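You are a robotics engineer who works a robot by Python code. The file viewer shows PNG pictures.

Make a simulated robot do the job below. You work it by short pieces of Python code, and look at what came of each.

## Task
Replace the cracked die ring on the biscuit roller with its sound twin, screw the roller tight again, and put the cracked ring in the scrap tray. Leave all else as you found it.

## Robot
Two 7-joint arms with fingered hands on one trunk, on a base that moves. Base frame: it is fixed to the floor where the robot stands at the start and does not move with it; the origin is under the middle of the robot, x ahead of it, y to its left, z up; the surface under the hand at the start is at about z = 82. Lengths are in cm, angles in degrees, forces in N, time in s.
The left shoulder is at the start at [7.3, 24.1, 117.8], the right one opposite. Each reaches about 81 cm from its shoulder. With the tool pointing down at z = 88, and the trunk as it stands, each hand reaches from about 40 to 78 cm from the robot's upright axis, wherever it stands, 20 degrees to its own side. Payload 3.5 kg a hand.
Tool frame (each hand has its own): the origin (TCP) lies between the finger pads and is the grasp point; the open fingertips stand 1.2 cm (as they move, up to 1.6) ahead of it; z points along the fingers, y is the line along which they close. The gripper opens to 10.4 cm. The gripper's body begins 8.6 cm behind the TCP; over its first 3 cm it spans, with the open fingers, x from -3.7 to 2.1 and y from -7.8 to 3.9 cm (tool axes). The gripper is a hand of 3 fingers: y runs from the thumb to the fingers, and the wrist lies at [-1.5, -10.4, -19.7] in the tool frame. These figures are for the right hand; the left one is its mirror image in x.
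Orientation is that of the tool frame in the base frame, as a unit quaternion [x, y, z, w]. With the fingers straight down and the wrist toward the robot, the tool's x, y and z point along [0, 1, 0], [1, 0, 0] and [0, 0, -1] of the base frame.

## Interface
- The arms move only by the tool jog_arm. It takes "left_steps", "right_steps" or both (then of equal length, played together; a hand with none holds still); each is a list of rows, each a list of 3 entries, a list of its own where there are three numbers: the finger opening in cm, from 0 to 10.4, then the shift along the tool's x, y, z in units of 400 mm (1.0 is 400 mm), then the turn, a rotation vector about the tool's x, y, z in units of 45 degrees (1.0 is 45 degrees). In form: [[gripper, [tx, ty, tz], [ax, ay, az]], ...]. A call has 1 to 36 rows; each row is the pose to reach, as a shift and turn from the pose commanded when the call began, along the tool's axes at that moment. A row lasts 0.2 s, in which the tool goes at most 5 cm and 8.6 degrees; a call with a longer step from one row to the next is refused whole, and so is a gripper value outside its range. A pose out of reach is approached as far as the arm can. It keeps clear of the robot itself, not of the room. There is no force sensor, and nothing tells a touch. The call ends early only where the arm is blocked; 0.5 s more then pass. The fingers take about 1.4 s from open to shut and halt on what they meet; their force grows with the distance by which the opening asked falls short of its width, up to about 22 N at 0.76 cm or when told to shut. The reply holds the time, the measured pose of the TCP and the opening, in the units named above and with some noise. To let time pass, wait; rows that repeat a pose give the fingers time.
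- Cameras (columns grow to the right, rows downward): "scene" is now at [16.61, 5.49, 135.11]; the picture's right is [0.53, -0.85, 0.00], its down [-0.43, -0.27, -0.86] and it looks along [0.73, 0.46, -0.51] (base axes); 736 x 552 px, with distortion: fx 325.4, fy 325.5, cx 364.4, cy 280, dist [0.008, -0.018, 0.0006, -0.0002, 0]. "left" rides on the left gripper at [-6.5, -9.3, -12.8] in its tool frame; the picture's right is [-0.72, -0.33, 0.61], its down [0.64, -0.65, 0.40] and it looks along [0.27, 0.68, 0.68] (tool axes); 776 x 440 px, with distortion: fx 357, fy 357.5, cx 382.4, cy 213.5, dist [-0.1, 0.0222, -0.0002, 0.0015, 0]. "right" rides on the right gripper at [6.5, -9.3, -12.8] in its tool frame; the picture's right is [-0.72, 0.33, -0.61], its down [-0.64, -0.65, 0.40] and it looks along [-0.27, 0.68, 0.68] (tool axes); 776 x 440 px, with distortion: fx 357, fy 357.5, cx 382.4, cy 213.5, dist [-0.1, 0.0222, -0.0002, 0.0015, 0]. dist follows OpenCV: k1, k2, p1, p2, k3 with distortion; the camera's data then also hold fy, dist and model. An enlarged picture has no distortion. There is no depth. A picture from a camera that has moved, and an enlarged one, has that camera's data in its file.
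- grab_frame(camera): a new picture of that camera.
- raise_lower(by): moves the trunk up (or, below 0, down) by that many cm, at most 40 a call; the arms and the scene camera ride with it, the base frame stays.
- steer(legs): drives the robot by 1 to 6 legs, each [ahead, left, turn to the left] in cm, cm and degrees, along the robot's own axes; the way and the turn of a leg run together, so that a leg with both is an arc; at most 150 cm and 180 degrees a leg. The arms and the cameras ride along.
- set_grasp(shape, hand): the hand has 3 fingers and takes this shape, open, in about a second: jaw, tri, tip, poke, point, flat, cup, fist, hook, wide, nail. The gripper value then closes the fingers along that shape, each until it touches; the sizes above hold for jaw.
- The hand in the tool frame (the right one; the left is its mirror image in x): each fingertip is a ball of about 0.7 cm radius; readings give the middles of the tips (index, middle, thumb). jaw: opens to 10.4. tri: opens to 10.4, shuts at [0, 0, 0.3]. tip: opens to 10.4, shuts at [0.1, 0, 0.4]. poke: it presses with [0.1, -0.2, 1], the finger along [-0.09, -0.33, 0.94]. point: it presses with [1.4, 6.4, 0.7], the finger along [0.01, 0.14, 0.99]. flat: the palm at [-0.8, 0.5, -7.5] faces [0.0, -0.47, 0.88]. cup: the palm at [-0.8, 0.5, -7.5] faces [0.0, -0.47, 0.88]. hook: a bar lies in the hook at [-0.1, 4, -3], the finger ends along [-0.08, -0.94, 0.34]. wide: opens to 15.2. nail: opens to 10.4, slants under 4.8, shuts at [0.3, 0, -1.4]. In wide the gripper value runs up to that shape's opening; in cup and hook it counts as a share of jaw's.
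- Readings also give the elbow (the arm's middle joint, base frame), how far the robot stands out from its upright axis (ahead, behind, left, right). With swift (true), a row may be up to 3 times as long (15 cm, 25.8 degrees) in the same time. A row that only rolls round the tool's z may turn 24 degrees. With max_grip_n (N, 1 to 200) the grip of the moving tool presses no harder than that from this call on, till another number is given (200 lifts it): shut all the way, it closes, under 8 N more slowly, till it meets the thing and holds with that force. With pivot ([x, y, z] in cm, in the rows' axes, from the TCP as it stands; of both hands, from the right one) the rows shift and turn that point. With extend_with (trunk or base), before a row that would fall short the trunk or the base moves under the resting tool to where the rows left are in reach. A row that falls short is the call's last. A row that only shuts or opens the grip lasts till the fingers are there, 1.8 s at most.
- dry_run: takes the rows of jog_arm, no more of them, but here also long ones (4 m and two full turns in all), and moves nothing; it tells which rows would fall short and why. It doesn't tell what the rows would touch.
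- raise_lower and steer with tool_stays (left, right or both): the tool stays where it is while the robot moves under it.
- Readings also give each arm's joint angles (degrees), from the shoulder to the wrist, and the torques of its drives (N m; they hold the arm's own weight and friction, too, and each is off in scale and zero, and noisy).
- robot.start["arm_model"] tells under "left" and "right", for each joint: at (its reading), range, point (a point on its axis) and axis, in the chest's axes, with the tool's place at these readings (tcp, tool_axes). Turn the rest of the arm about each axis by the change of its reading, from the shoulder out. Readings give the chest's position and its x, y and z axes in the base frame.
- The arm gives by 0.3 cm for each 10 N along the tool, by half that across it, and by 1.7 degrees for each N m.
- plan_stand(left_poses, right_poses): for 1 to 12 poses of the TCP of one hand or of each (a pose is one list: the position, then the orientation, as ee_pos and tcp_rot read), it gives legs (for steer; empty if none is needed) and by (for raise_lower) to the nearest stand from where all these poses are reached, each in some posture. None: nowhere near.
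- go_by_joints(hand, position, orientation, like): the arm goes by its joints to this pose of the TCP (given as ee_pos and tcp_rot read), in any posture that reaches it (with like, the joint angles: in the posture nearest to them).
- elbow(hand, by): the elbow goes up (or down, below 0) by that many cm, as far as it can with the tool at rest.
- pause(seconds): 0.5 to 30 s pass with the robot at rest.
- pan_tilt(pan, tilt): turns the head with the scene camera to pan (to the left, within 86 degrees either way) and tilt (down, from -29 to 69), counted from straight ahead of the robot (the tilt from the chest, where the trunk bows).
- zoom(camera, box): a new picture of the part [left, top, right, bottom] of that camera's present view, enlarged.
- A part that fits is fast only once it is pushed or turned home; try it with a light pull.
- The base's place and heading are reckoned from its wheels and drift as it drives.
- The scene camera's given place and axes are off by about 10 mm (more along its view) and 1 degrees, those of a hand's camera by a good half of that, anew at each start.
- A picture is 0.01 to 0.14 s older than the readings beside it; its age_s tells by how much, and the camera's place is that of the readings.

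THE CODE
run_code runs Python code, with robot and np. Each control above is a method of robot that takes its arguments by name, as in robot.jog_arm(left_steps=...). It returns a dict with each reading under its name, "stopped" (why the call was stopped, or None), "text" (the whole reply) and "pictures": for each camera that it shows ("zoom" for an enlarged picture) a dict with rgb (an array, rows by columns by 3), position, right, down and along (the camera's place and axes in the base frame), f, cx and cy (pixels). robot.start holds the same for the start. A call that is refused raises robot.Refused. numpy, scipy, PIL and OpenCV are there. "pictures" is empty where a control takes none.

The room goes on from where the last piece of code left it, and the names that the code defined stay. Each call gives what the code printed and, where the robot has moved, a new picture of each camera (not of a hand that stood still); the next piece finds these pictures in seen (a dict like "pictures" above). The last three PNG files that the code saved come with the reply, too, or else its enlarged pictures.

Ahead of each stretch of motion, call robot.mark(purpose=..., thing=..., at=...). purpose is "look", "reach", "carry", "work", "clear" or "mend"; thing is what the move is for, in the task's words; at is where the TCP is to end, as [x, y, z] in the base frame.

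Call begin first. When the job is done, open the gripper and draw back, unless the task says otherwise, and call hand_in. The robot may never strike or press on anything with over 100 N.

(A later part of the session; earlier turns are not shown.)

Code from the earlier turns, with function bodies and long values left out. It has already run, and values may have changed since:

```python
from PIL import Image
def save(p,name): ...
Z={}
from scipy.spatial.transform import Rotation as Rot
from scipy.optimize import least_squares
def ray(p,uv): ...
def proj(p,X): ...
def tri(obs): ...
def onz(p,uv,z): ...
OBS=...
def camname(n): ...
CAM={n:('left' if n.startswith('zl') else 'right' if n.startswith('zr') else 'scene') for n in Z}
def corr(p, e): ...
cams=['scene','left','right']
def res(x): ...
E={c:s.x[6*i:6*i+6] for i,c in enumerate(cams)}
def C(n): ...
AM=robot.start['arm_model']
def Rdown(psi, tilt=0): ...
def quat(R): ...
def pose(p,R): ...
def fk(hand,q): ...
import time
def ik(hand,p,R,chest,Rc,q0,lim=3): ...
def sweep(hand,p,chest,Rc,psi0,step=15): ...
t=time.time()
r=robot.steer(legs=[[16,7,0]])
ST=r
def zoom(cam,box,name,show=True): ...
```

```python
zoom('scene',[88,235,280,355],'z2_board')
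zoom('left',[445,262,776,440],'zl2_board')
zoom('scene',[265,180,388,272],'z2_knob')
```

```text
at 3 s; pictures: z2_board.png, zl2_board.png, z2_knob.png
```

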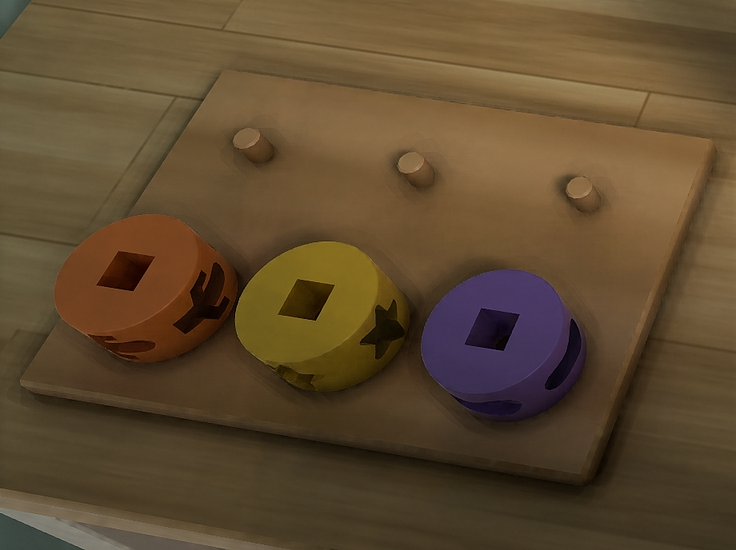

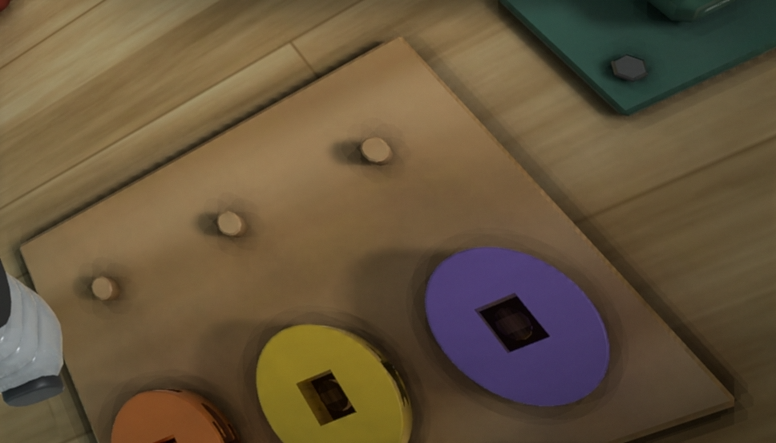

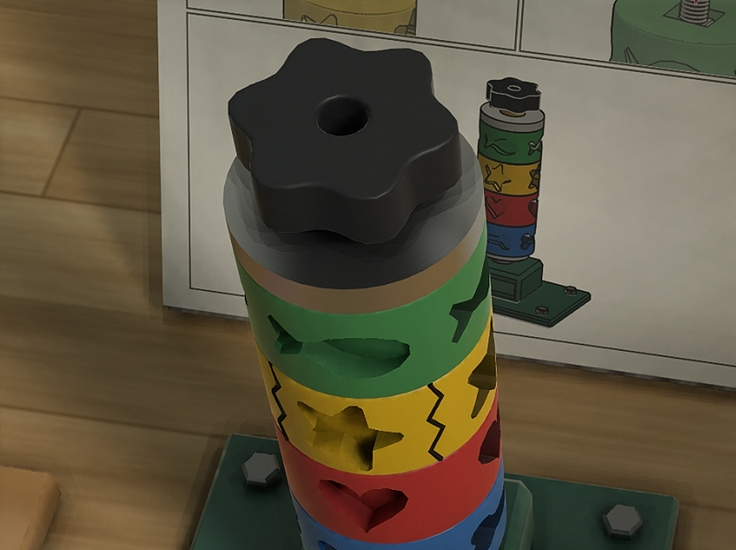

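```python
def add(k,*o): OBS.setdefault(k,[]).extend(o)
add('knob',('z1_roller',(297,86)),('z2_knob',(343,116)),('zr2_roller',(82,78)),('zl2_roller',(755,72)))
add('bFL',('z1_roller',(242,446)),('z2_roller',(253,439)),('zl2_roller',(635,387)),('zl2_board',(629,67)))
add('bBL',('z1_roller',(280,354)),('z2_roller',(295,307)),('zl2_roller',(527,291)))
add('bBR',('z1_roller',(471,378)),('z2_roller',(533,341)),('zr2_roller',(272,278)))
add('bFR',('z1_roller',(444,475)),('z2_roller',(506,478)),('zr2_roller',(151,377)))
add('peg1',('z1_board',(248,166)),('z2_board',(247,138)),('zl2_board',(103,287)))
add('peg2',('z1_board',(399,186)),('z2_board',(412,162)),('zl2_board',(230,223)))
add('peg3',('z1_board',(554,206)),('z2_board',(579,187)),('zl2_board',(376,150)))
add('yel',('z1_board',(302,284)),('z2_board',(307,299)),('zl2_board',(326,398)))
add('pur',('z1_board',(470,307)),('z2_board',(492,329)),('zl2_board',(513,323)))
add('shBL',('z_sheet',(38,300)),('z1_roller',(232,283)),('z2_roller',(232,201)),('zl2_roller',(388,270)))
OBS['peg3']=[o for o in OBS['peg3'] if o[0]!='zr_roller']
for k in ('brdBR','brdFR','brdBL'): OBS.pop(k)
OLD=set(n for n in Z if not ('2' in n.split('_')[0]))
print(OLD)
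def odo(p,o):
    R=Rot.from_euler('z',o[2],degrees=True).as_matrix();q=dict(p)
    q['position']=R@p['position']+[o[0],o[1],0]
    for k in ('right','down','along'):q[k]=R@p[k]
    return q
GROUPS=[['bFL','bBL','bBR','bFR'],['peg1','peg2','peg3'],['yel','pur']]
def BA(verbose=True):
    global E,OD,PT
    names=list(OBS)
    X0=np.array([tri([(Z[n],uv) for n,uv in OBS[k]])[0] for k in names])
    def res(x,rep=False):
        E={c:x[6*i:6*i+6] for i,c in enumerate(cams)};od=x[18:21]
        X=dict(zip(names,x[21:].reshape(-1,3)));r=[];cc={}
        for k in names:
            for n,uv in OBS[k]:
                if n not in cc:
                    cc[n]=corr(Z[n],E[CAM[n]])
                    if n in OLD: cc[n]=odo(cc[n],od)
                d=proj(cc[n],X[k])[0]-uv
                sg=np.hypot(1.0,Z[n]['f']*0.0008)
                if rep and np.linalg.norm(d)>2*sg: print('  big',k,n,d)
                r+=list(d/sg)
        for c in cams:
            s=1 if c=='scene' else 0.6
            r+=list(E[c][:3]/(0.6*s))+list(E[c][3:]/(0.6*s))
        r+=list(od/[0.7,0.7,0.7])
        for g in GROUPS:
            for a in g[1:]: r.append((X[a][2]-X[g[0]][2])/0.02)
        c=np.mean([X[a] for a in ['bFL','bBL','bBR','bFR']],0)
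        r+=list((X['knob'][:2]-c[:2])/0.04)
        return np.array(r)
    s=least_squares(res,np.r_[np.zeros(21),X0.ravel()])
    res(s.x,True)
    sd=np.sqrt(np.diag(np.linalg.inv(s.jac.T@s.jac)))
    E={c:s.x[6*i:6*i+6] for i,c in enumerate(cams)};OD=s.x[18:21]
    PT=dict(zip(names,s.x[21:].reshape(-1,3)))
    print('cost',s.cost,len(s.fun),len(s.x));print(s.x[:18].reshape(3,6),'\nsd\n',sd[:18].reshape(3,6),'\nodo',OD)
    for k,d in zip(names,sd[21:].reshape(-1,3)): print(k,PT[k],d)
def C(n):
    p=corr(Z[n],E[CAM[n]])
    return odo(p,OD) if n in OLD else p
BA()
```

```text
{'z1_roller', 's1', 'zr_roller', 'z_s1', 'z_tray', 'z_sheet', 's0', 'z1_board', 'z1_tray', 'z_board', 'l0', 'z_s2', 'zl_board', 'r0', 'zl_roller', 'z_roller'}
cost 31.5294696340104 147 54
[[-0.14 -0.69  0.04 -0.93 -0.07 -0.13]
 [ 0.27  0.15  0.46 -0.2  -0.55  0.59]
 [ 0.24 -0.31 -0.31 -0.36  0.45  0.63]] 
sd
 [[0.21 0.2  0.14 0.12 0.14 0.11]
 [0.21 0.23 0.24 0.14 0.15 0.15]
 [0.26 0.19 0.25 0.16 0.15 0.17]] 
odo [0.37 0.21 0.  ]
knob [ 60.98  15.23 102.15] [0.29 0.21 0.32]
bFL [58.   20.99 83.5 ] [0.28 0.22 0.45]
bBL [64.93 20.42 83.5 ] [0.33 0.22 0.45]
bBR [64.    9.5  83.51] [0.32 0.23 0.45]
bFR [57.06 10.12 83.51] [0.27 0.22 0.45]
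peg1 [61.39 46.96 84.9 ] [0.31 0.33 0.45]
peg2 [60.76 39.09 84.9 ] [0.3  0.28 0.45]
peg3 [60.11 31.22 84.91] [0.3  0.24 0.45]
yel [52.85 39.75 86.63] [0.24 0.28 0.43]
pur [52.21 31.87 86.63] [0.24 0.24 0.43]
shBL [71.41 24.73 82.67] [0.39 0.24 0.48]
at 3 s; pictures: none, as the robot has not moved
```

```python
AX=PT['knob'].copy()
p=C('z2_knob')
for uv in [(229,103),(303,39),(424,50),(458,130),(385,205),(262,188)]:
    X=onz(p,uv,AX[2])-AX;print('lobe',np.hypot(*X[:2]).round(2),np.degrees(np.arctan2(X[1],X[0])).round(1))
for uv in [(274,74),(368,49),(437,95),(407,163),(322,191),(250,146)]:
    X=onz(p,uv,AX[2])-AX;print('valley',np.hypot(*X[:2]).round(2),np.degrees(np.arctan2(X[1],X[0])).round(1))
print('hole',np.linalg.norm(onz(p,(318,116),AX[2])-onz(p,(368,116),AX[2])))
# radius from silhouettes
def sil(p,uv):
    o,d=ray(p,uv);n=np.array([-d[1],d[0]]);n/=np.linalg.norm(n);return n@(AX[:2]-o[:2])
print('sil washer',sil(p,(224,195)),sil(p,(484,190)),'ring',sil(p,(258,360)),sil(p,(496,350)))
def oncyl(p,uv,r):
    o,d=ray(p,uv);a=d[:2]@d[:2];b=2*(o[:2]-AX[:2])@d[:2];c=(o[:2]-AX[:2])@(o[:2]-AX[:2])-r*r
    t=(-b-np.sqrt(b*b-4*a*c))/(2*a);return o+t*d
for nm,uv in [('washer top',(355,289)),('washer bot',(360,314)),('green bot',(368,398)),('yel bot',(385,475)),('red bot',(395,543))]:
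    print(nm,oncyl(p,uv,2.8))
print('knob bottom',oncyl(p,(380,243),2.45),'top',oncyl(p,(378,206),2.45))
p=C('z2_board')
for uv in [(297,279),(335,285),(315,321),(278,314)]: print('yel sq',onz(p,uv,PT['yel'][2]))
for uv in [(481,308),(519,314),(503,351),(464,345)]: print('pur sq',onz(p,uv,PT['yel'][2]))
P=np.array([onz(p,uv,PT['yel'][2])[:2] for uv in [(236,315),(330,241),(378,280),(285,363),(265,265),(355,328)]])
print(np.linalg.norm(P-PT['yel'][:2],axis=1))
d=PT['bBL']-PT['bFL']+PT['bBR']-PT['bFR'];e=PT['bFL']-PT['bFR']+PT['bBL']-PT['bBR']
print('base yaw',np.degrees(np.arctan2(d[1],d[0])),np.degrees(np.arctan2(e[1],e[0]))-90)
```

```text
lobe 2.38 86.3
lobe 2.43 28.8
lobe 2.46 -34.8
lobe 2.41 -94.5
lobe 2.63 -152.6
lobe 2.46 148.3
valley 1.92 56.6
valley 1.96 -6.9
valley 1.99 -67.9
valley 1.9 -128.4
valley 2.07 177.4
valley 2.0 119.8
hole 1.0215846901211243
sil washer -2.703437424812568 2.774274350124223 ring -2.8081787995687457 2.794819969609554
washer top [ 58.22  14.78 100.04]
washer bot [58.22 14.76 99.23]
green bot [58.2  14.88 96.33]
yel bot [58.22 14.78 93.33]
red bot [58.21 14.8  90.37]
knob bottom [ 58.73  14.25 100.91] top [ 58.76  14.19 101.98]
yel sq [53.73 40.5  86.63]
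yel sq [53.6  38.85 86.63]
yel sq [51.95 39.02 86.63]
yel sq [52.12 40.62 86.63]
pur sq [53.09 32.6  86.63]
pur sq [52.96 31.   86.63]
pur sq [51.32 31.12 86.63]
pur sq [51.44 32.74 86.63]
[2.69 2.73 2.78 2.79 2.71 2.66]
base yaw -4.9163506597274305 -4.913980706191765
at 3 s; pictures: none, as the robot has not moved
```

```python
from scipy.spatial.transform import Slerp
def meas(hand,r=None):
    r=r or ST
    return np.array(r[hand+'_ee_pos'],float),Rot.from_quat(r[hand+'_tcp_rot']).as_matrix()
def yaw(R): return np.degrees(np.arctan2(R[1,1],R[0,1]))
CMD={h:list(meas(h))+[10.4] for h in ('left','right')}
def torows(hand,poses,base=None):
    p0,R0=(base or CMD[hand])[:2];rows=[]
    for p,R,g in poses:
        t=R0.T@(np.array(p)-p0)/40.;a=Rot.from_matrix(R0.T@R).as_rotvec(degrees=True)/45.
        rows.append([float(g),[float(x) for x in t],[float(x) for x in a]])
    return rows
def path(hand,wps,v=4.0,w=7.5,blend=3.0,start=None,n=None,ease=True):
    """smooth path through waypoints (pos,R,grip); v cm/row, w deg/row at the peak"""
    W=[tuple(start or CMD[hand])]+[(np.array(p,float),R,g) for p,R,g in wps]
    L=[max(np.linalg.norm(b[0]-a[0])/v,np.degrees(Rot.from_matrix(a[1].T@b[1]).magnitude())/w,1e-3) for a,b in zip(W,W[1:])]
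    S=np.r_[0,np.cumsum(L)];sl=Slerp(S,Rot.from_matrix([x[1] for x in W]))
    PP=np.array([x[0] for x in W]);G=[x[2] for x in W]
    lin=lambda s:np.array([np.interp(s,S,PP[:,i]) for i in range(3)])
    def pos(s):
        for k in range(1,len(W)-1):
            b=min(blend/v,L[k-1]*.49,L[k]*.49)
            if b>0 and abs(s-S[k])<b:
                u=(s-S[k]+b)/(2*b);return (1-u)**2*lin(S[k]-b)+2*u*(1-u)*PP[k]+u*u*lin(S[k]+b)
        return lin(s)
    N=n or int(np.ceil(S[-1]+(1.5 if ease else 0)))
    a=min(1.5/N,0.5) if ease else 1e-6
    def prof(t):
        if t<a: return t*t/(2*a)/(1-a)
        if t>1-a: return 1-(1-t)**2/(2*a)/(1-a)
        return (t-a/2)/(1-a)
    out=[]
    for i in range(1,N+1):
        s=min(S[-1],S[-1]*prof(i/N));out.append((pos(s),sl(s).as_matrix(),float(np.interp(s,S,G))))
    return out
def show(r,hands=('left','right')):
    print('t',r['clock'],'stopped',r['stopped'])
    for h in hands:
        p,R=meas(h,r);e=Rot.from_matrix(R@CMD[h][1].T).as_rotvec(degrees=True)
        print(h,p,'yaw %.1f'%yaw(R),'err',p-CMD[h][0],e,'gap',r[h+'_finger_gap'],'\n  tips',r[h+'_fingertips'],'\n  q',r[h+'_joint angles'],'elbow',r[h+'_elbow'],'\n  tq',r[h+'_joint torques'])
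LOG=[]
def go(left=None,right=None,quiet=False,**kw):
    global ST
    P={h:list(x) for h,x in (('left',left),('right',right)) if x}
    N=max(len(x) for x in P.values())
    for x in P.values(): x+=[x[-1]]*(N-len(x))
    r=robot.jog_arm(**{h+'_steps':torows(h,x) for h,x in P.items()},**kw)
    for h,x in P.items(): CMD[h]=[np.array(x[-1][0],float),x[-1][1],x[-1][2]]
    ST=r;LOG.append({k:v for k,v in r.items() if k!='pictures'})
    if not quiet: show(r,list(P))
    if r['stopped'] or 'short' in r['text']: print('!!',r['text'][:600])
    return r
def dry(hand,poses,base=None):
    r=robot.dry_run(**{hand+'_steps':torows(hand,poses,base)});print(r['text']);return r
K=AX[:2]
dry('right',[([*K,107],Rdown(-65),7)]+[([*K,102.1],Rdown(a),7) for a in range(-65,176,20)])
dry('left',[([*K,106],Rdown(-5),7),([*K,95],Rdown(-5),7),([*K,107],Rdown(-5),7),([60.1,31.2,100],Rdown(-5),7),([60.1,31.2,86],Rdown(-5),7),([52.8,39.7,86],Rdown(-5),7),([52.8,39.7,95],Rdown(-5),7),([84,49,95],Rdown(10),7),([84,49,85],Rdown(10),7)])
```

```text
every row is in reach
right fingertips at the last pose, as now bent (base frame): [[55.2, 15.2, 101.8], [55.2, 16.9, 101.7], [66.9, 14.8, 101.9]]
left hand would fall short: row 7 (row 7: joint 4 at its end (1 is at the shoulder); short by 5.1 cm and 0.0 degrees; another posture of the arm reaches the last pose; with extend_with the robot looks for a place from which the rows are in reach)
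left fingertips at the last pose, as now bent (base frame): [[89.8, 49.4, 84.7], [89.6, 51.1, 84.6], [78.2, 48.0, 84.8]]
at 3 s; pictures: scene
```

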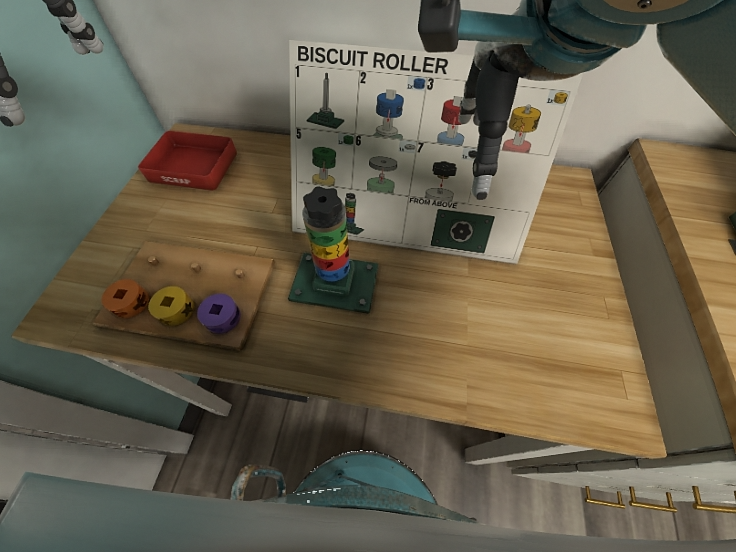

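```python
robot.mark(purpose='reach',thing='knob of the biscuit roller',at=[61.0,15.2,102.1])
r=go(right=path('right',[([*K,108.0],Rdown(-5),7.0),([*K,105.5],Rdown(-5),6.6)],blend=2.5))
```

```text
t 5.2 stopped None
right [ 61.02  15.22 105.55] yaw -5.1 err [ 0.04 -0.01  0.05] [-0.23  0.25 -0.11] gap 6.35 
  tips [[0.56, 3.71, 0.43], [-1.12, 3.89, 0.42], [0.01, -3.76, 0.32]] 
  q [112.3, -2.5, -88.3, 97.6, 68.0, -98.6, 102.7] elbow [52.75, -12.97, 124.78] 
  tq [9.96, 1.68, 5.08, -0.7, -0.61, -0.06, 0.04]
at 5 s; pictures: scene, right
```

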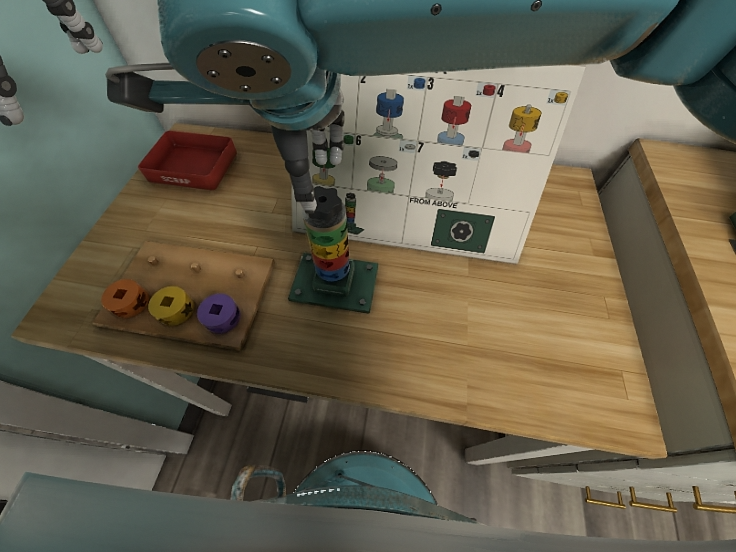

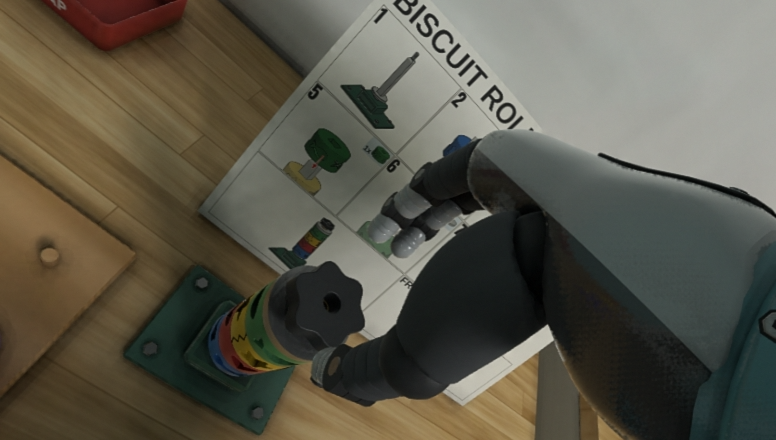

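```python
zoom('right',[110,180,460,440],'zr3')
zoom('scene',[260,130,400,235],'z3')
Z['l3']=robot.grab_frame(camera='left')['pictures']['left'];CAM['l3']='left'
def tips(hand,r=None):
    r=r or ST;p,R=meas(hand,r);return np.array(r[hand+'_fingertips'])@R.T+p
from PIL import ImageDraw
def circ(c,r,n=48,R=np.eye(3)):
    t=np.linspace(0,2*np.pi,n);return np.array(c)+(np.c_[r*np.cos(t),r*np.sin(t),0*t])@R.T
def overlay(n,curves=(),balls=(),pts=(),name=None,scale=1):
    p=C(n);im=Image.fromarray(Z[n]['rgb']);im=im.resize((im.width*scale,im.height*scale),Image.LANCZOS);d=ImageDraw.Draw(im)
    f=lambda X:(proj(p,X)+.5)*scale-.5
    for c in curves: d.line([tuple(x) for x in f(c)],fill=(0,255,255),width=1)
    for b in balls:
        a=b-p['position'];a/=np.linalg.norm(a);u=np.cross(a,[0,0,1.]);u/=np.linalg.norm(u)
        d.line([tuple(x) for x in f(circ(b,.7,R=np.stack([u,np.cross(a,u),a],1)))],fill=(255,0,255),width=1)
    for X in pts:
        u,v=f(X)[0];d.line([(u-4,v),(u+4,v)],fill=(255,0,0));d.line([(u,v-4),(u,v+4)],fill=(255,0,0))
    im.save((name or n+'_o')+'.png')
T3=tips('right');print(T3)
overlay('zr3',[circ(AX,.51),circ(AX,2.43)],T3,list(PT.values()),scale=2)
overlay('z3',[circ(AX,.51),circ(AX,2.43)],T3)
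```

```text
[[ 64.76  15.45 105.1 ]
 [ 64.79  13.76 105.12]
 [ 57.27  15.56 105.25]]
at 5 s; pictures: z3.png, zr3_o.png, z3_o.png
```

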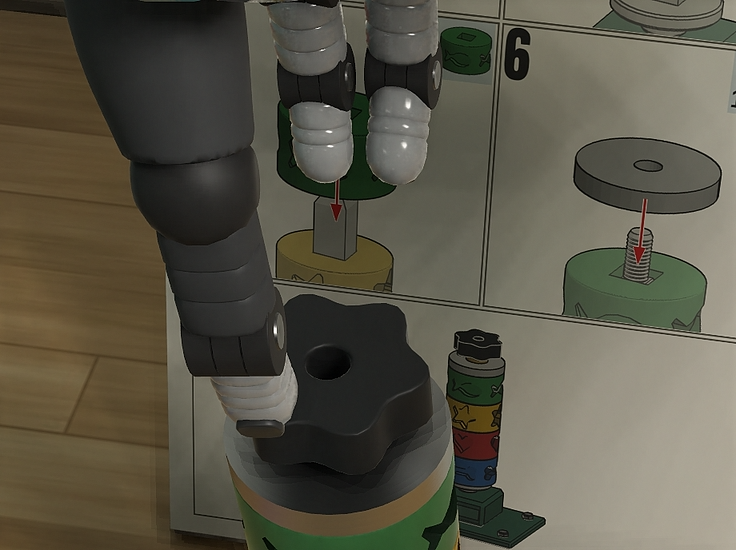

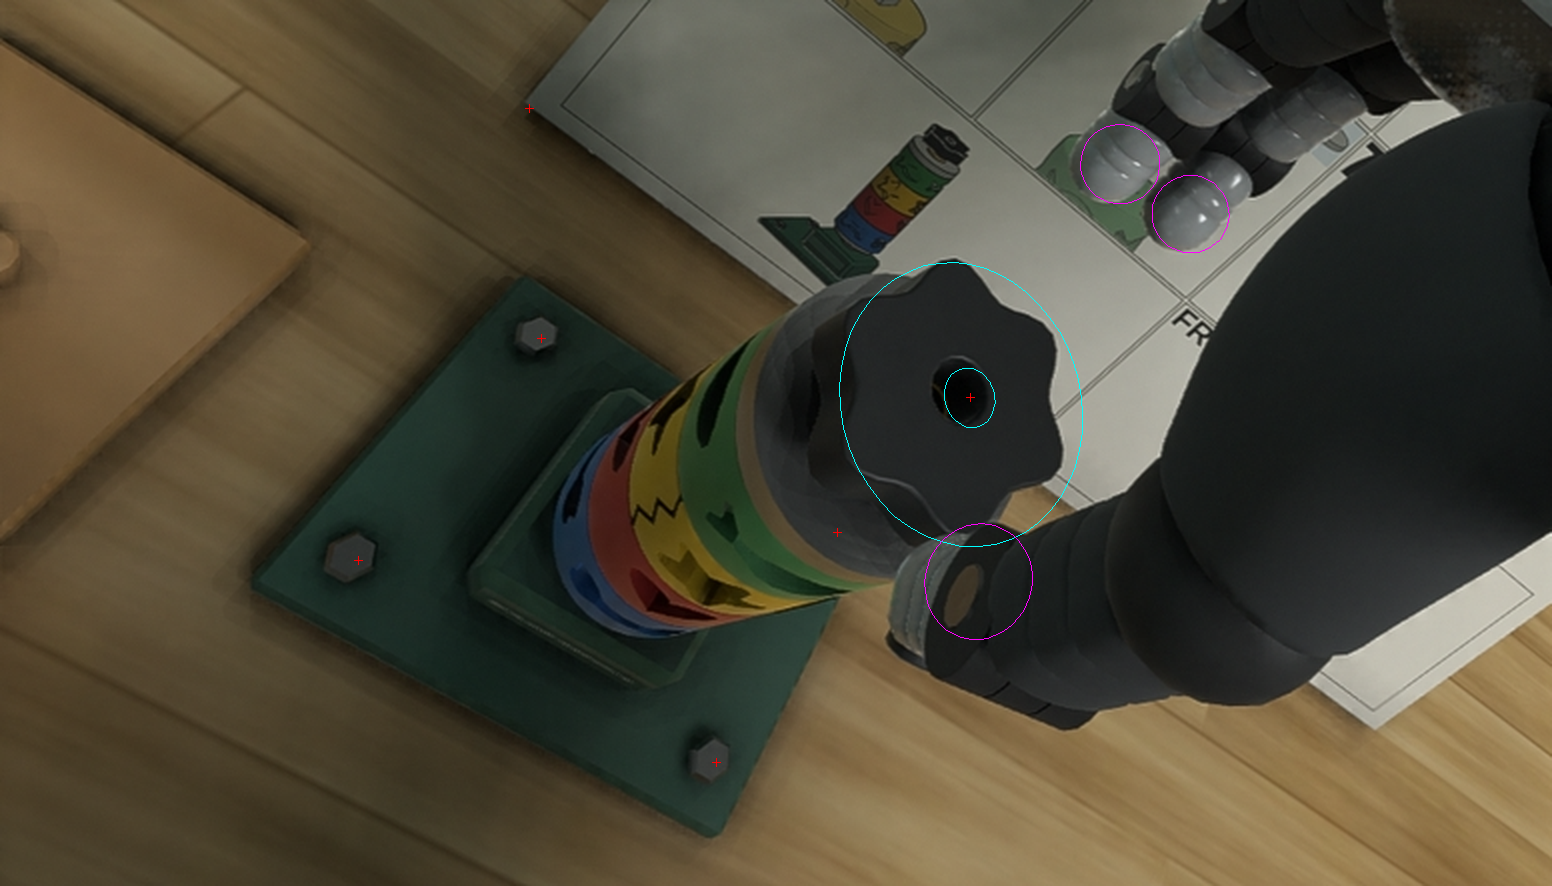

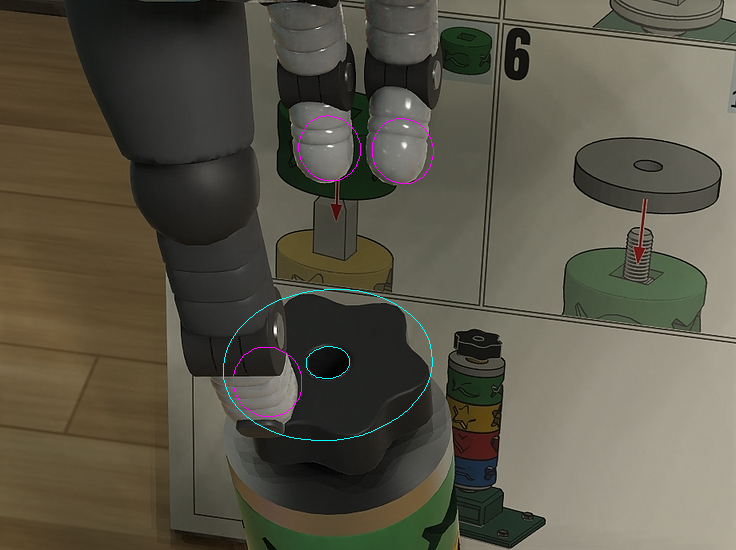

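```python
def s2(u,v): return ((u+.5)/2-.5,(v+.5)/2-.5)
add('knob',('zr3',s2(960,389)))
add('bFL',('zr3',s2(352,557)));add('bBL',('zr3',s2(538,335)));add('bFR',('zr3',s2(711,760)));add('shBL',('zr3',s2(525,103)))
FIX=[('z3',(322,151),T3[0]),('z3',(396,152),T3[1]),('zr3',s2(1113,164),T3[0]),('zr3',s2(1185,210),T3[1])]
AXPTS=['knob']
def BA(verbose=True):
    global E,OD,PT,DP
    names=list(OBS)
    X0=np.array([PT[k] if k in PT else tri([(Z[n],uv) for n,uv in OBS[k]])[0] for k in names])
    # one small pose error per camera stand
    key=lambda n:(CAM[n],)+tuple(np.round(Z[n]['position'],0))+tuple(np.round(Z[n]['along'],1))
    used=sorted({n for o in OBS.values() for n,_ in o}|{f[0] for f in FIX})
    ks=sorted({key(n) for n in used});ki={n:ks.index(key(n)) for n in used};nk=len(ks);o=21+6*nk
    def res(x,rep=False):
        E={c:x[6*i:6*i+6] for i,c in enumerate(cams)};od=x[18:21];dp=x[21:o].reshape(-1,6)
        X=dict(zip(names,x[o:].reshape(-1,3)));r=[];cc={}
        for n in used:
            cc[n]=corr(Z[n],E[CAM[n]]+dp[ki[n]])
            if n in OLD: cc[n]=odo(cc[n],od)
        for k in names:
            for n,uv in OBS[k]:
                d=proj(cc[n],X[k])[0]-uv;sg=np.hypot(0.8,Z[n]['f']*0.0005)
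                if rep and np.linalg.norm(d)>2.5*sg: print('  big',k,n,d)
                r+=list(d/sg)
        for n,uv,P in FIX:
            d=proj(cc[n],P)[0]-uv;sg=Z[n]['f']*0.06/np.linalg.norm(P-Z[n]['position'])
            if rep and np.linalg.norm(d)>1.5*sg: print('  fix',n,d,sg)
            r+=list(d/sg)
        for c in cams:
            s=1 if c=='scene' else 0.6
            r+=list(E[c][:3]/(0.6*s))+list(E[c][3:]/(0.6*s))
        r+=list(od/[0.7,0.7,0.7]);r+=list((dp/[.04,.04,.04,.08,.08,.08]).ravel())
        for g in GROUPS:
            for a in g[1:]: r.append((X[a][2]-X[g[0]][2])/0.02)
        c=np.mean([X[a] for a in ['bFL','bBL','bBR','bFR']],0)
        for a in AXPTS: r+=list((X[a][:2]-c[:2])/0.04)
        return np.array(r)
    s=least_squares(res,np.r_[np.concatenate([E[c] for c in cams]),OD,np.zeros(6*nk),X0.ravel()],max_nfev=6)
    res(s.x,True)
    sd=np.sqrt(np.diag(np.linalg.inv(s.jac.T@s.jac)))
    E={c:s.x[6*i:6*i+6] for i,c in enumerate(cams)};OD=s.x[18:21]
    PT=dict(zip(names,s.x[o:].reshape(-1,3)))
    print('cost',s.cost,len(s.fun),len(s.x));print(s.x[:18].reshape(3,6),'\nsd\n',sd[:18].reshape(3,6),'\nodo',OD)
    for k,d in zip(names,sd[o:].reshape(-1,3)): print(k,PT[k],d)
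BA()
```

```text
cost 37.307294003067845 213 102
[[ 0.06 -0.46  0.02 -0.66 -0.12 -0.18]
 [ 0.11  0.13  0.66 -0.1  -0.48  0.6 ]
 [ 0.46 -0.2  -0.   -0.12  0.32  0.64]] 
sd
 [[0.1  0.12 0.12 0.13 0.13 0.12]
 [0.12 0.11 0.11 0.15 0.14 0.15]
 [0.07 0.06 0.11 0.14 0.14 0.13]] 
odo [0.19 0.1  0.01]
knob [ 61.28  15.14 101.87] [0.08 0.04 0.08]
bFL [58.27 20.95 83.11] [0.08 0.05 0.13]
bBL [65.27 20.37 83.11] [0.09 0.05 0.13]
bBR [64.34  9.38 83.11] [0.09 0.05 0.13]
bFR [57.33  9.99 83.11] [0.08 0.05 0.13]
peg1 [61.69 47.15 84.55] [0.12 0.13 0.15]
peg2 [61.05 39.21 84.55] [0.11 0.1  0.15]
peg3 [60.39 31.27 84.55] [0.1  0.08 0.15]
yel [53.1 39.9 86.2] [0.1  0.11 0.14]
pur [52.44 31.94 86.2 ] [0.09 0.08 0.14]
shBL [71.76 24.73 82.36] [0.13 0.07 0.17]
at 5 s; pictures: none, as the robot has not moved
```

```python
AX=PT['knob'].copy();K=AX[:2]
GO=np.array([-0.14,0.06,0])
def kp(psi,z,g):
    R=Rdown(psi);return (np.array([*K,z])-R@GO,R,g)
P=path('right',[kp(-2,104,6.6),kp(-2,101.55,6.6)],v=2.0,blend=1)
r=go(right=P+[kp(-2,101.55,0)])
zoom('right',[250,170,500,400],'zr4');zoom('scene',[260,150,400,255],'z4')
```

```text
t 8.4 stopped None
right [ 61.34  15.36 101.44] yaw -1.9 err [ 0.12  0.07 -0.11] [-0.4   0.09  0.06] gap 3.53 
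  tips [[0.51, 2.49, 0.37], [-1.16, 2.45, 0.33], [0.03, -2.58, 0.28]] 
  q [108.1, -1.6, -91.9, 99.9, 63.2, -94.9, 102.3] elbow [53.42, -13.45, 122.83] 
  tq [10.65, 0.67, 5.62, -0.23, -0.24, -0.13, -0.05]
at 8 s; pictures: scene, right, zr4.png, z4.png
```

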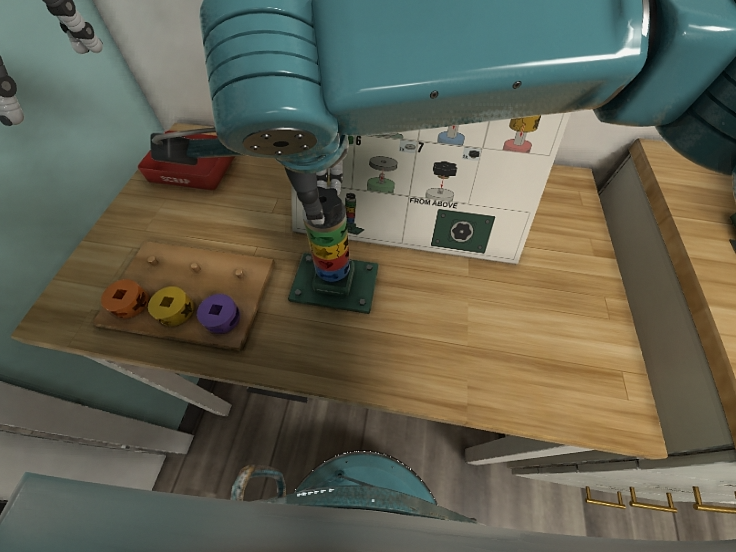

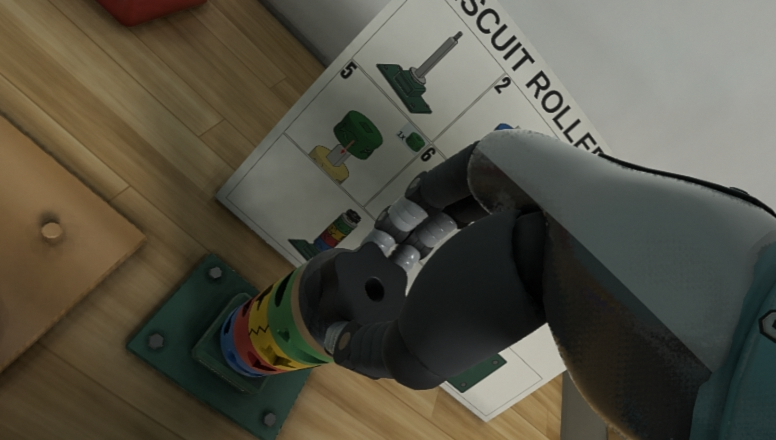

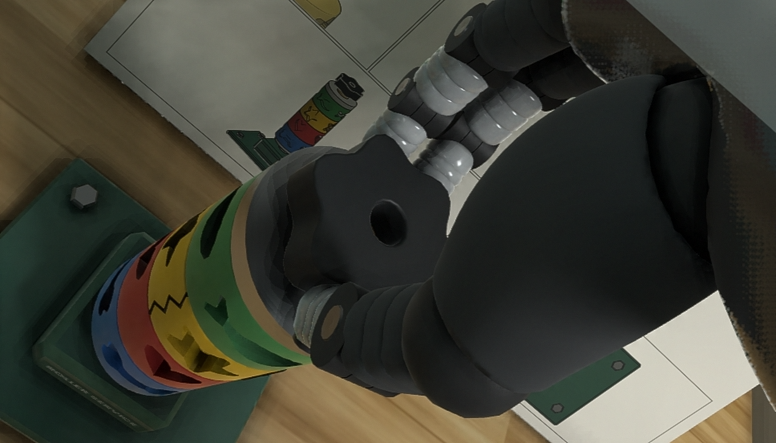

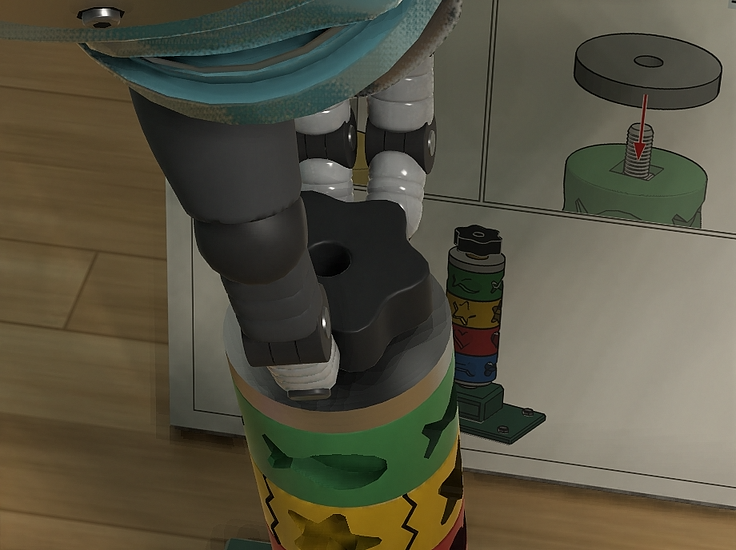

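```python
robot.mark(purpose='work',thing='knob: unscrew it',at=[61.28,15.14,101.7])
r=go(right=path('right',[kp(a,101.55+0.05*(a+2)/75,0) for a in np.linspace(-2,73,6)[1:]],w=8,blend=0))
zoom('right',[250,170,500,400],'zr5');zoom('scene',[260,150,400,255],'z5')
```

```text
t 10.9 stopped None
right [ 61.33  15.29 101.53] yaw 73.0 err [ 0.2   0.16 -0.07] [ 0.32 -0.16 -0.02] gap 3.42 
  tips [[0.51, 2.49, 0.37], [-1.15, 2.56, 0.45], [0.03, -2.58, 0.28]] 
  q [100.9, 15.2, -86.8, 98.5, 85.4, -56.9, 12.3] elbow [53.45, -22.49, 119.08] 
  tq [10.94, -0.96, 6.19, 0.27, 0.38, 0.52, 0.0]
at 11 s; pictures: scene, right, zr5.png, z5.png
```

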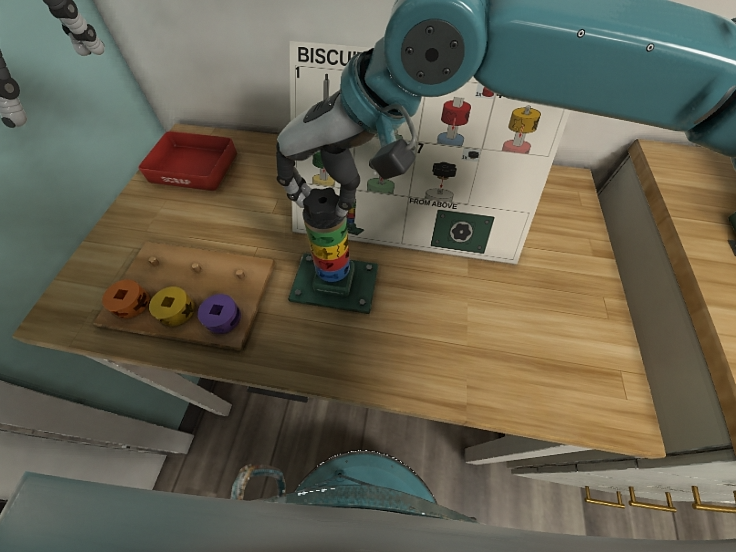

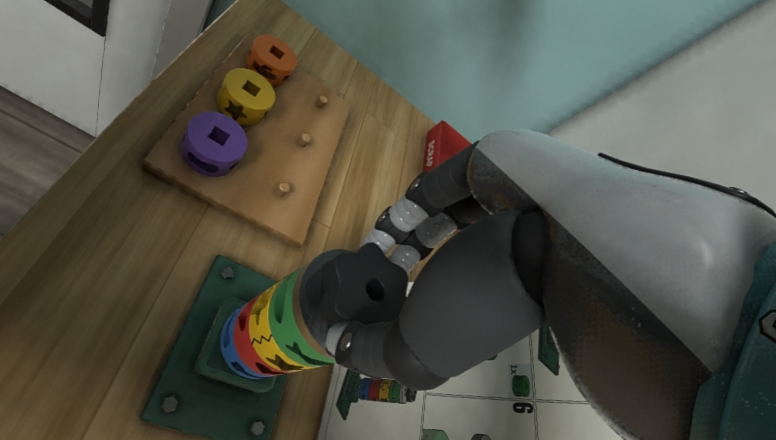

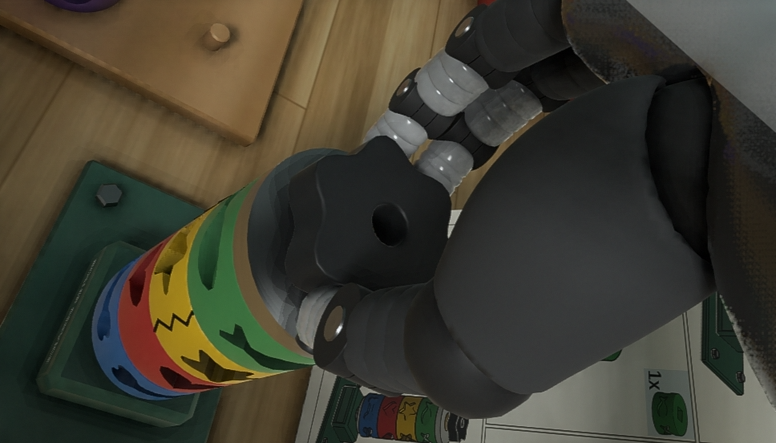

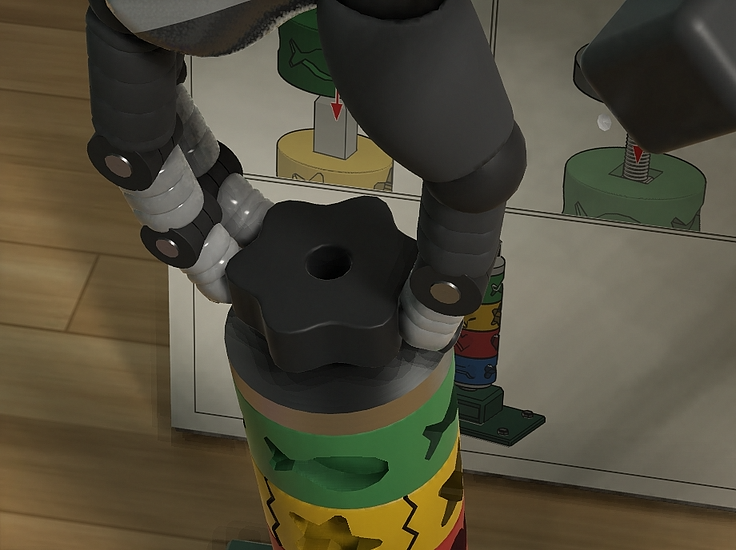

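```python
zoom('right',[125,25,385,255],'zr5b');zoom('right',[120,240,400,440],'zr5c')
zoom('left',[660,60,776,200],'zl5')
```

```text
at 11 s; pictures: zr5b.png, zr5c.png, zl5.png
```

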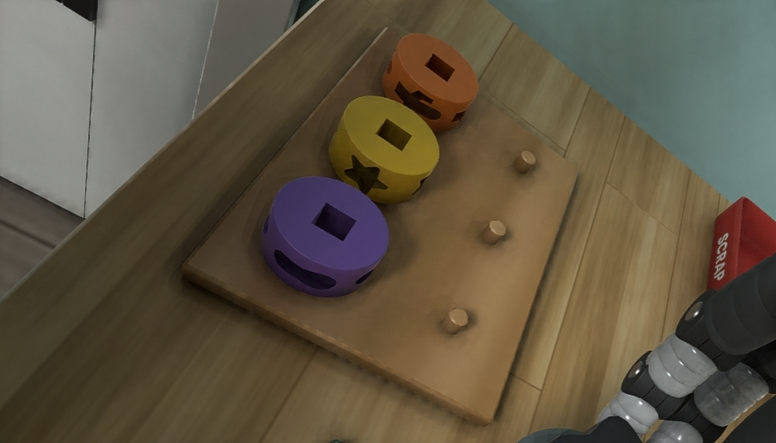

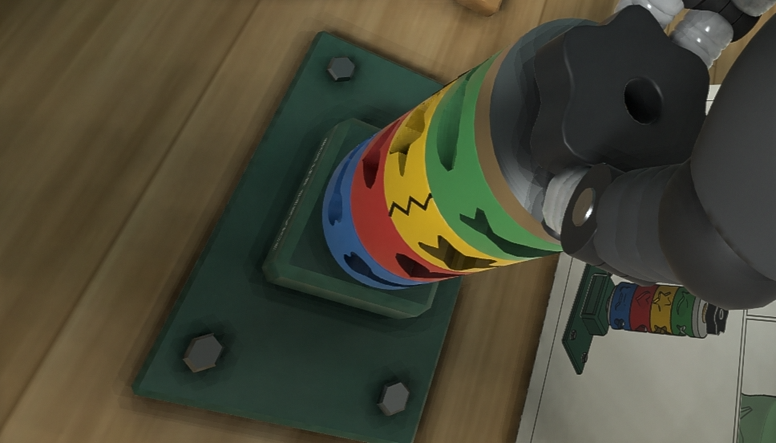

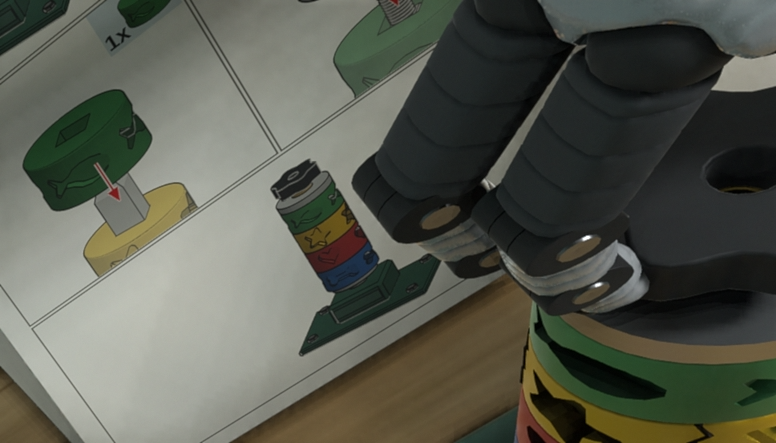

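```python
add('yel',('zr5b',(394,134)));add('pur',('zr5b',(335,222)));add('peg1',('zr5b',(528,158)));add('peg2',('zr5b',(497,228)));add('peg3',('zr5b',(459,317)))
add('bFL',('zr5c',(342,68)));add('bFR',('zr5c',(204,353)));add('bBR',('zr5c',(395,397)))
add('knob',('zr4',(388,222)))
BA()
K=np.array([61.35,15.25]);GO=np.array([-0.07,0.05,0])
r=go(right=path('right',[kp(a,101.6+0.1*(a-73)/75,0) for a in np.linspace(73,148,6)[1:]],w=8,blend=0))
zoom('right',[250,170,500,400],'zr6');zoom('scene',[260,150,400,255],'z6')
```

```text
fix zr3 [-0.01  3.02] 1.664462856617736
cost 47.15232870275721 243 114
[[ 0.05 -0.5   0.13 -0.66 -0.1  -0.2 ]
 [ 0.06  0.12  0.81 -0.07 -0.48  0.6 ]
 [ 0.49 -0.24  0.17 -0.01  0.27  0.59]] 
sd
 [[0.1  0.12 0.11 0.12 0.12 0.11]
 [0.11 0.11 0.1  0.14 0.13 0.14]
 [0.06 0.06 0.07 0.13 0.12 0.1 ]] 
odo [0.15 0.02 0.03]
knob [ 61.43  15.14 101.73] [0.05 0.03 0.06]
bFL [58.42 20.96 82.92] [0.05 0.05 0.11]
bBL [65.43 20.38 82.92] [0.07 0.05 0.11]
bBR [64.51  9.37 82.93] [0.06 0.04 0.11]
bFR [57.49  9.95 82.92] [0.05 0.04 0.11]
peg1 [61.87 47.25 84.32] [0.1  0.12 0.13]
peg2 [61.23 39.28 84.31] [0.09 0.1  0.13]
peg3 [60.59 31.32 84.32] [0.07 0.07 0.13]
yel [53.24 39.97 85.99] [0.08 0.1  0.11]
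pur [52.6  31.98 85.99] [0.06 0.07 0.11]
shBL [71.95 24.75 82.17] [0.1  0.06 0.15]
t 13.5 stopped None
right [ 61.21  15.2  101.6 ] yaw 148.3 err [-0.15  0.04 -0.1 ] [0.09 0.31 0.31] gap 3.41 
  tips [[0.51, 2.49, 0.37], [-1.16, 2.42, 0.36], [0.03, -2.58, 0.28]] 
  q [99.2, -8.0, -82.7, 48.1, 123.2, -96.3, -88.3] elbow [53.14, -10.03, 118.62] 
  tq [13.88, 0.66, 4.42, -0.2, 0.21, 0.68, -0.18]
at 13 s; pictures: scene, right, zr6.png, z6.png
```

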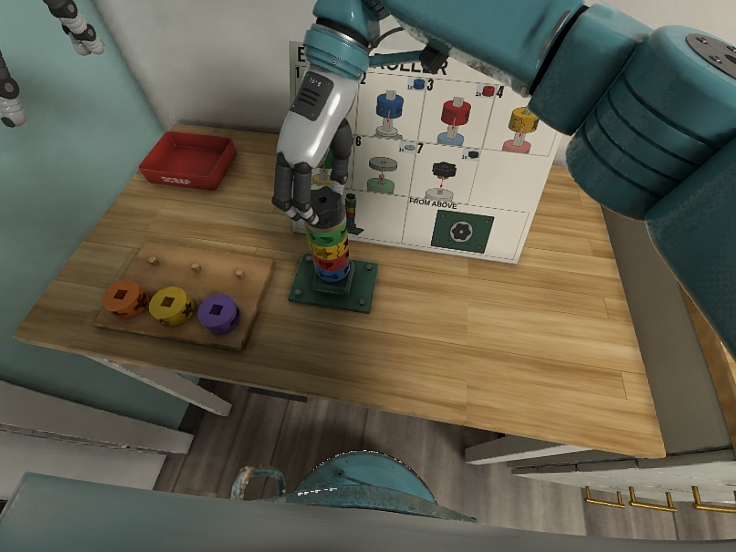

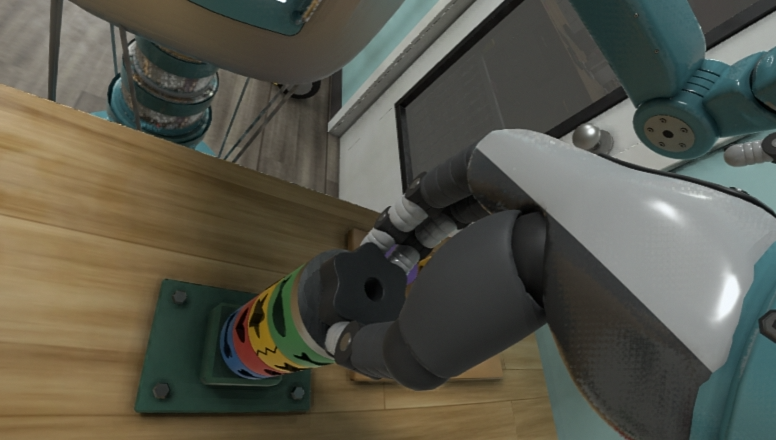

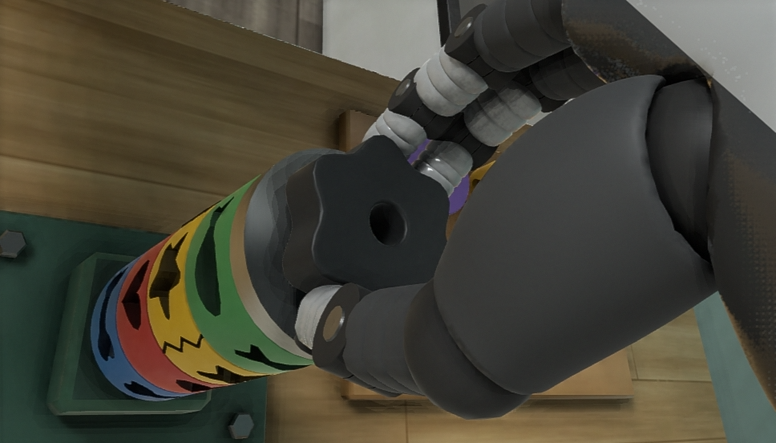

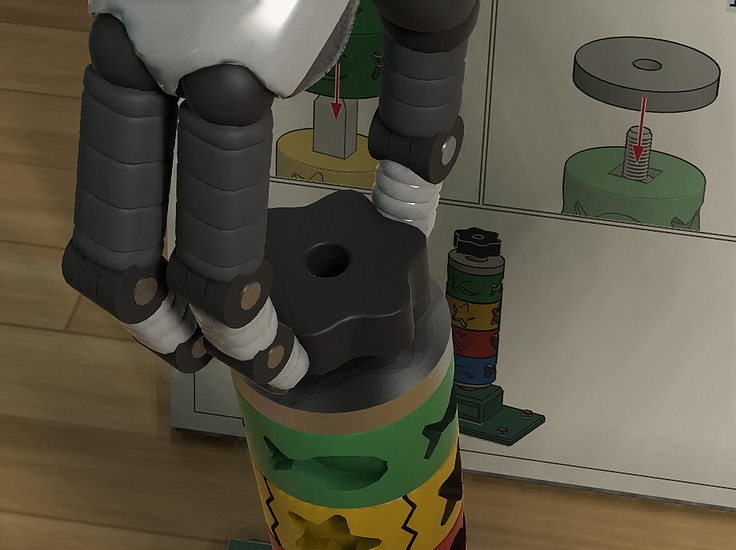

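```python
K=np.array([61.33,15.23]);GO=np.zeros(3)
def roll(a0,a1,z0,z1,g,w):
    """roll about the tool z; the height changes only in the slow first and last rows"""
    sg=np.sign(a1-a0);tot=abs(a1-a0);m=int(np.ceil((tot-2*6)/w))
    A=[a0+sg*6]+list(a0+sg*(6+(tot-12)*np.arange(1,m+1)/m))+[a1]
    return [kp(a,z0 if i<len(A)-1 else z1,g) for i,a in enumerate(A)]
def stroke(a0,a1,zg,zend,wb=19,wf=14):
    c=CMD['right'];P=[(c[0],c[1],6.8)]
    P+=roll(a1,a0,zg,zg,6.8,wb)+[kp(a0,zg,0)]+roll(a0,a1,zg,zend,0,wf)
    return P
r=go(right=stroke(-32,148,101.6,101.9))
zoom('right',[250,170,500,400],'zr7');zoom('scene',[260,150,400,255],'z7')
```

```text
t 21.8 stopped None
right [ 61.33  15.26 101.63] yaw 148.0 err [ 0.    0.03 -0.27] [ 0.29  0.42 -0.  ] gap 3.38 
  tips [[0.73, 2.36, 0.39], [-1.09, 2.33, 0.42], [0.22, -2.74, 0.32]] 
  q [100.3, -7.8, -84.7, 48.2, 125.6, -95.2, -88.6] elbow [53.12, -10.34, 119.08] 
  tq [13.54, -0.09, 5.16, 0.57, 1.11, 0.45, -0.1]
at 22 s; pictures: scene, zr7.png, z7.png
```

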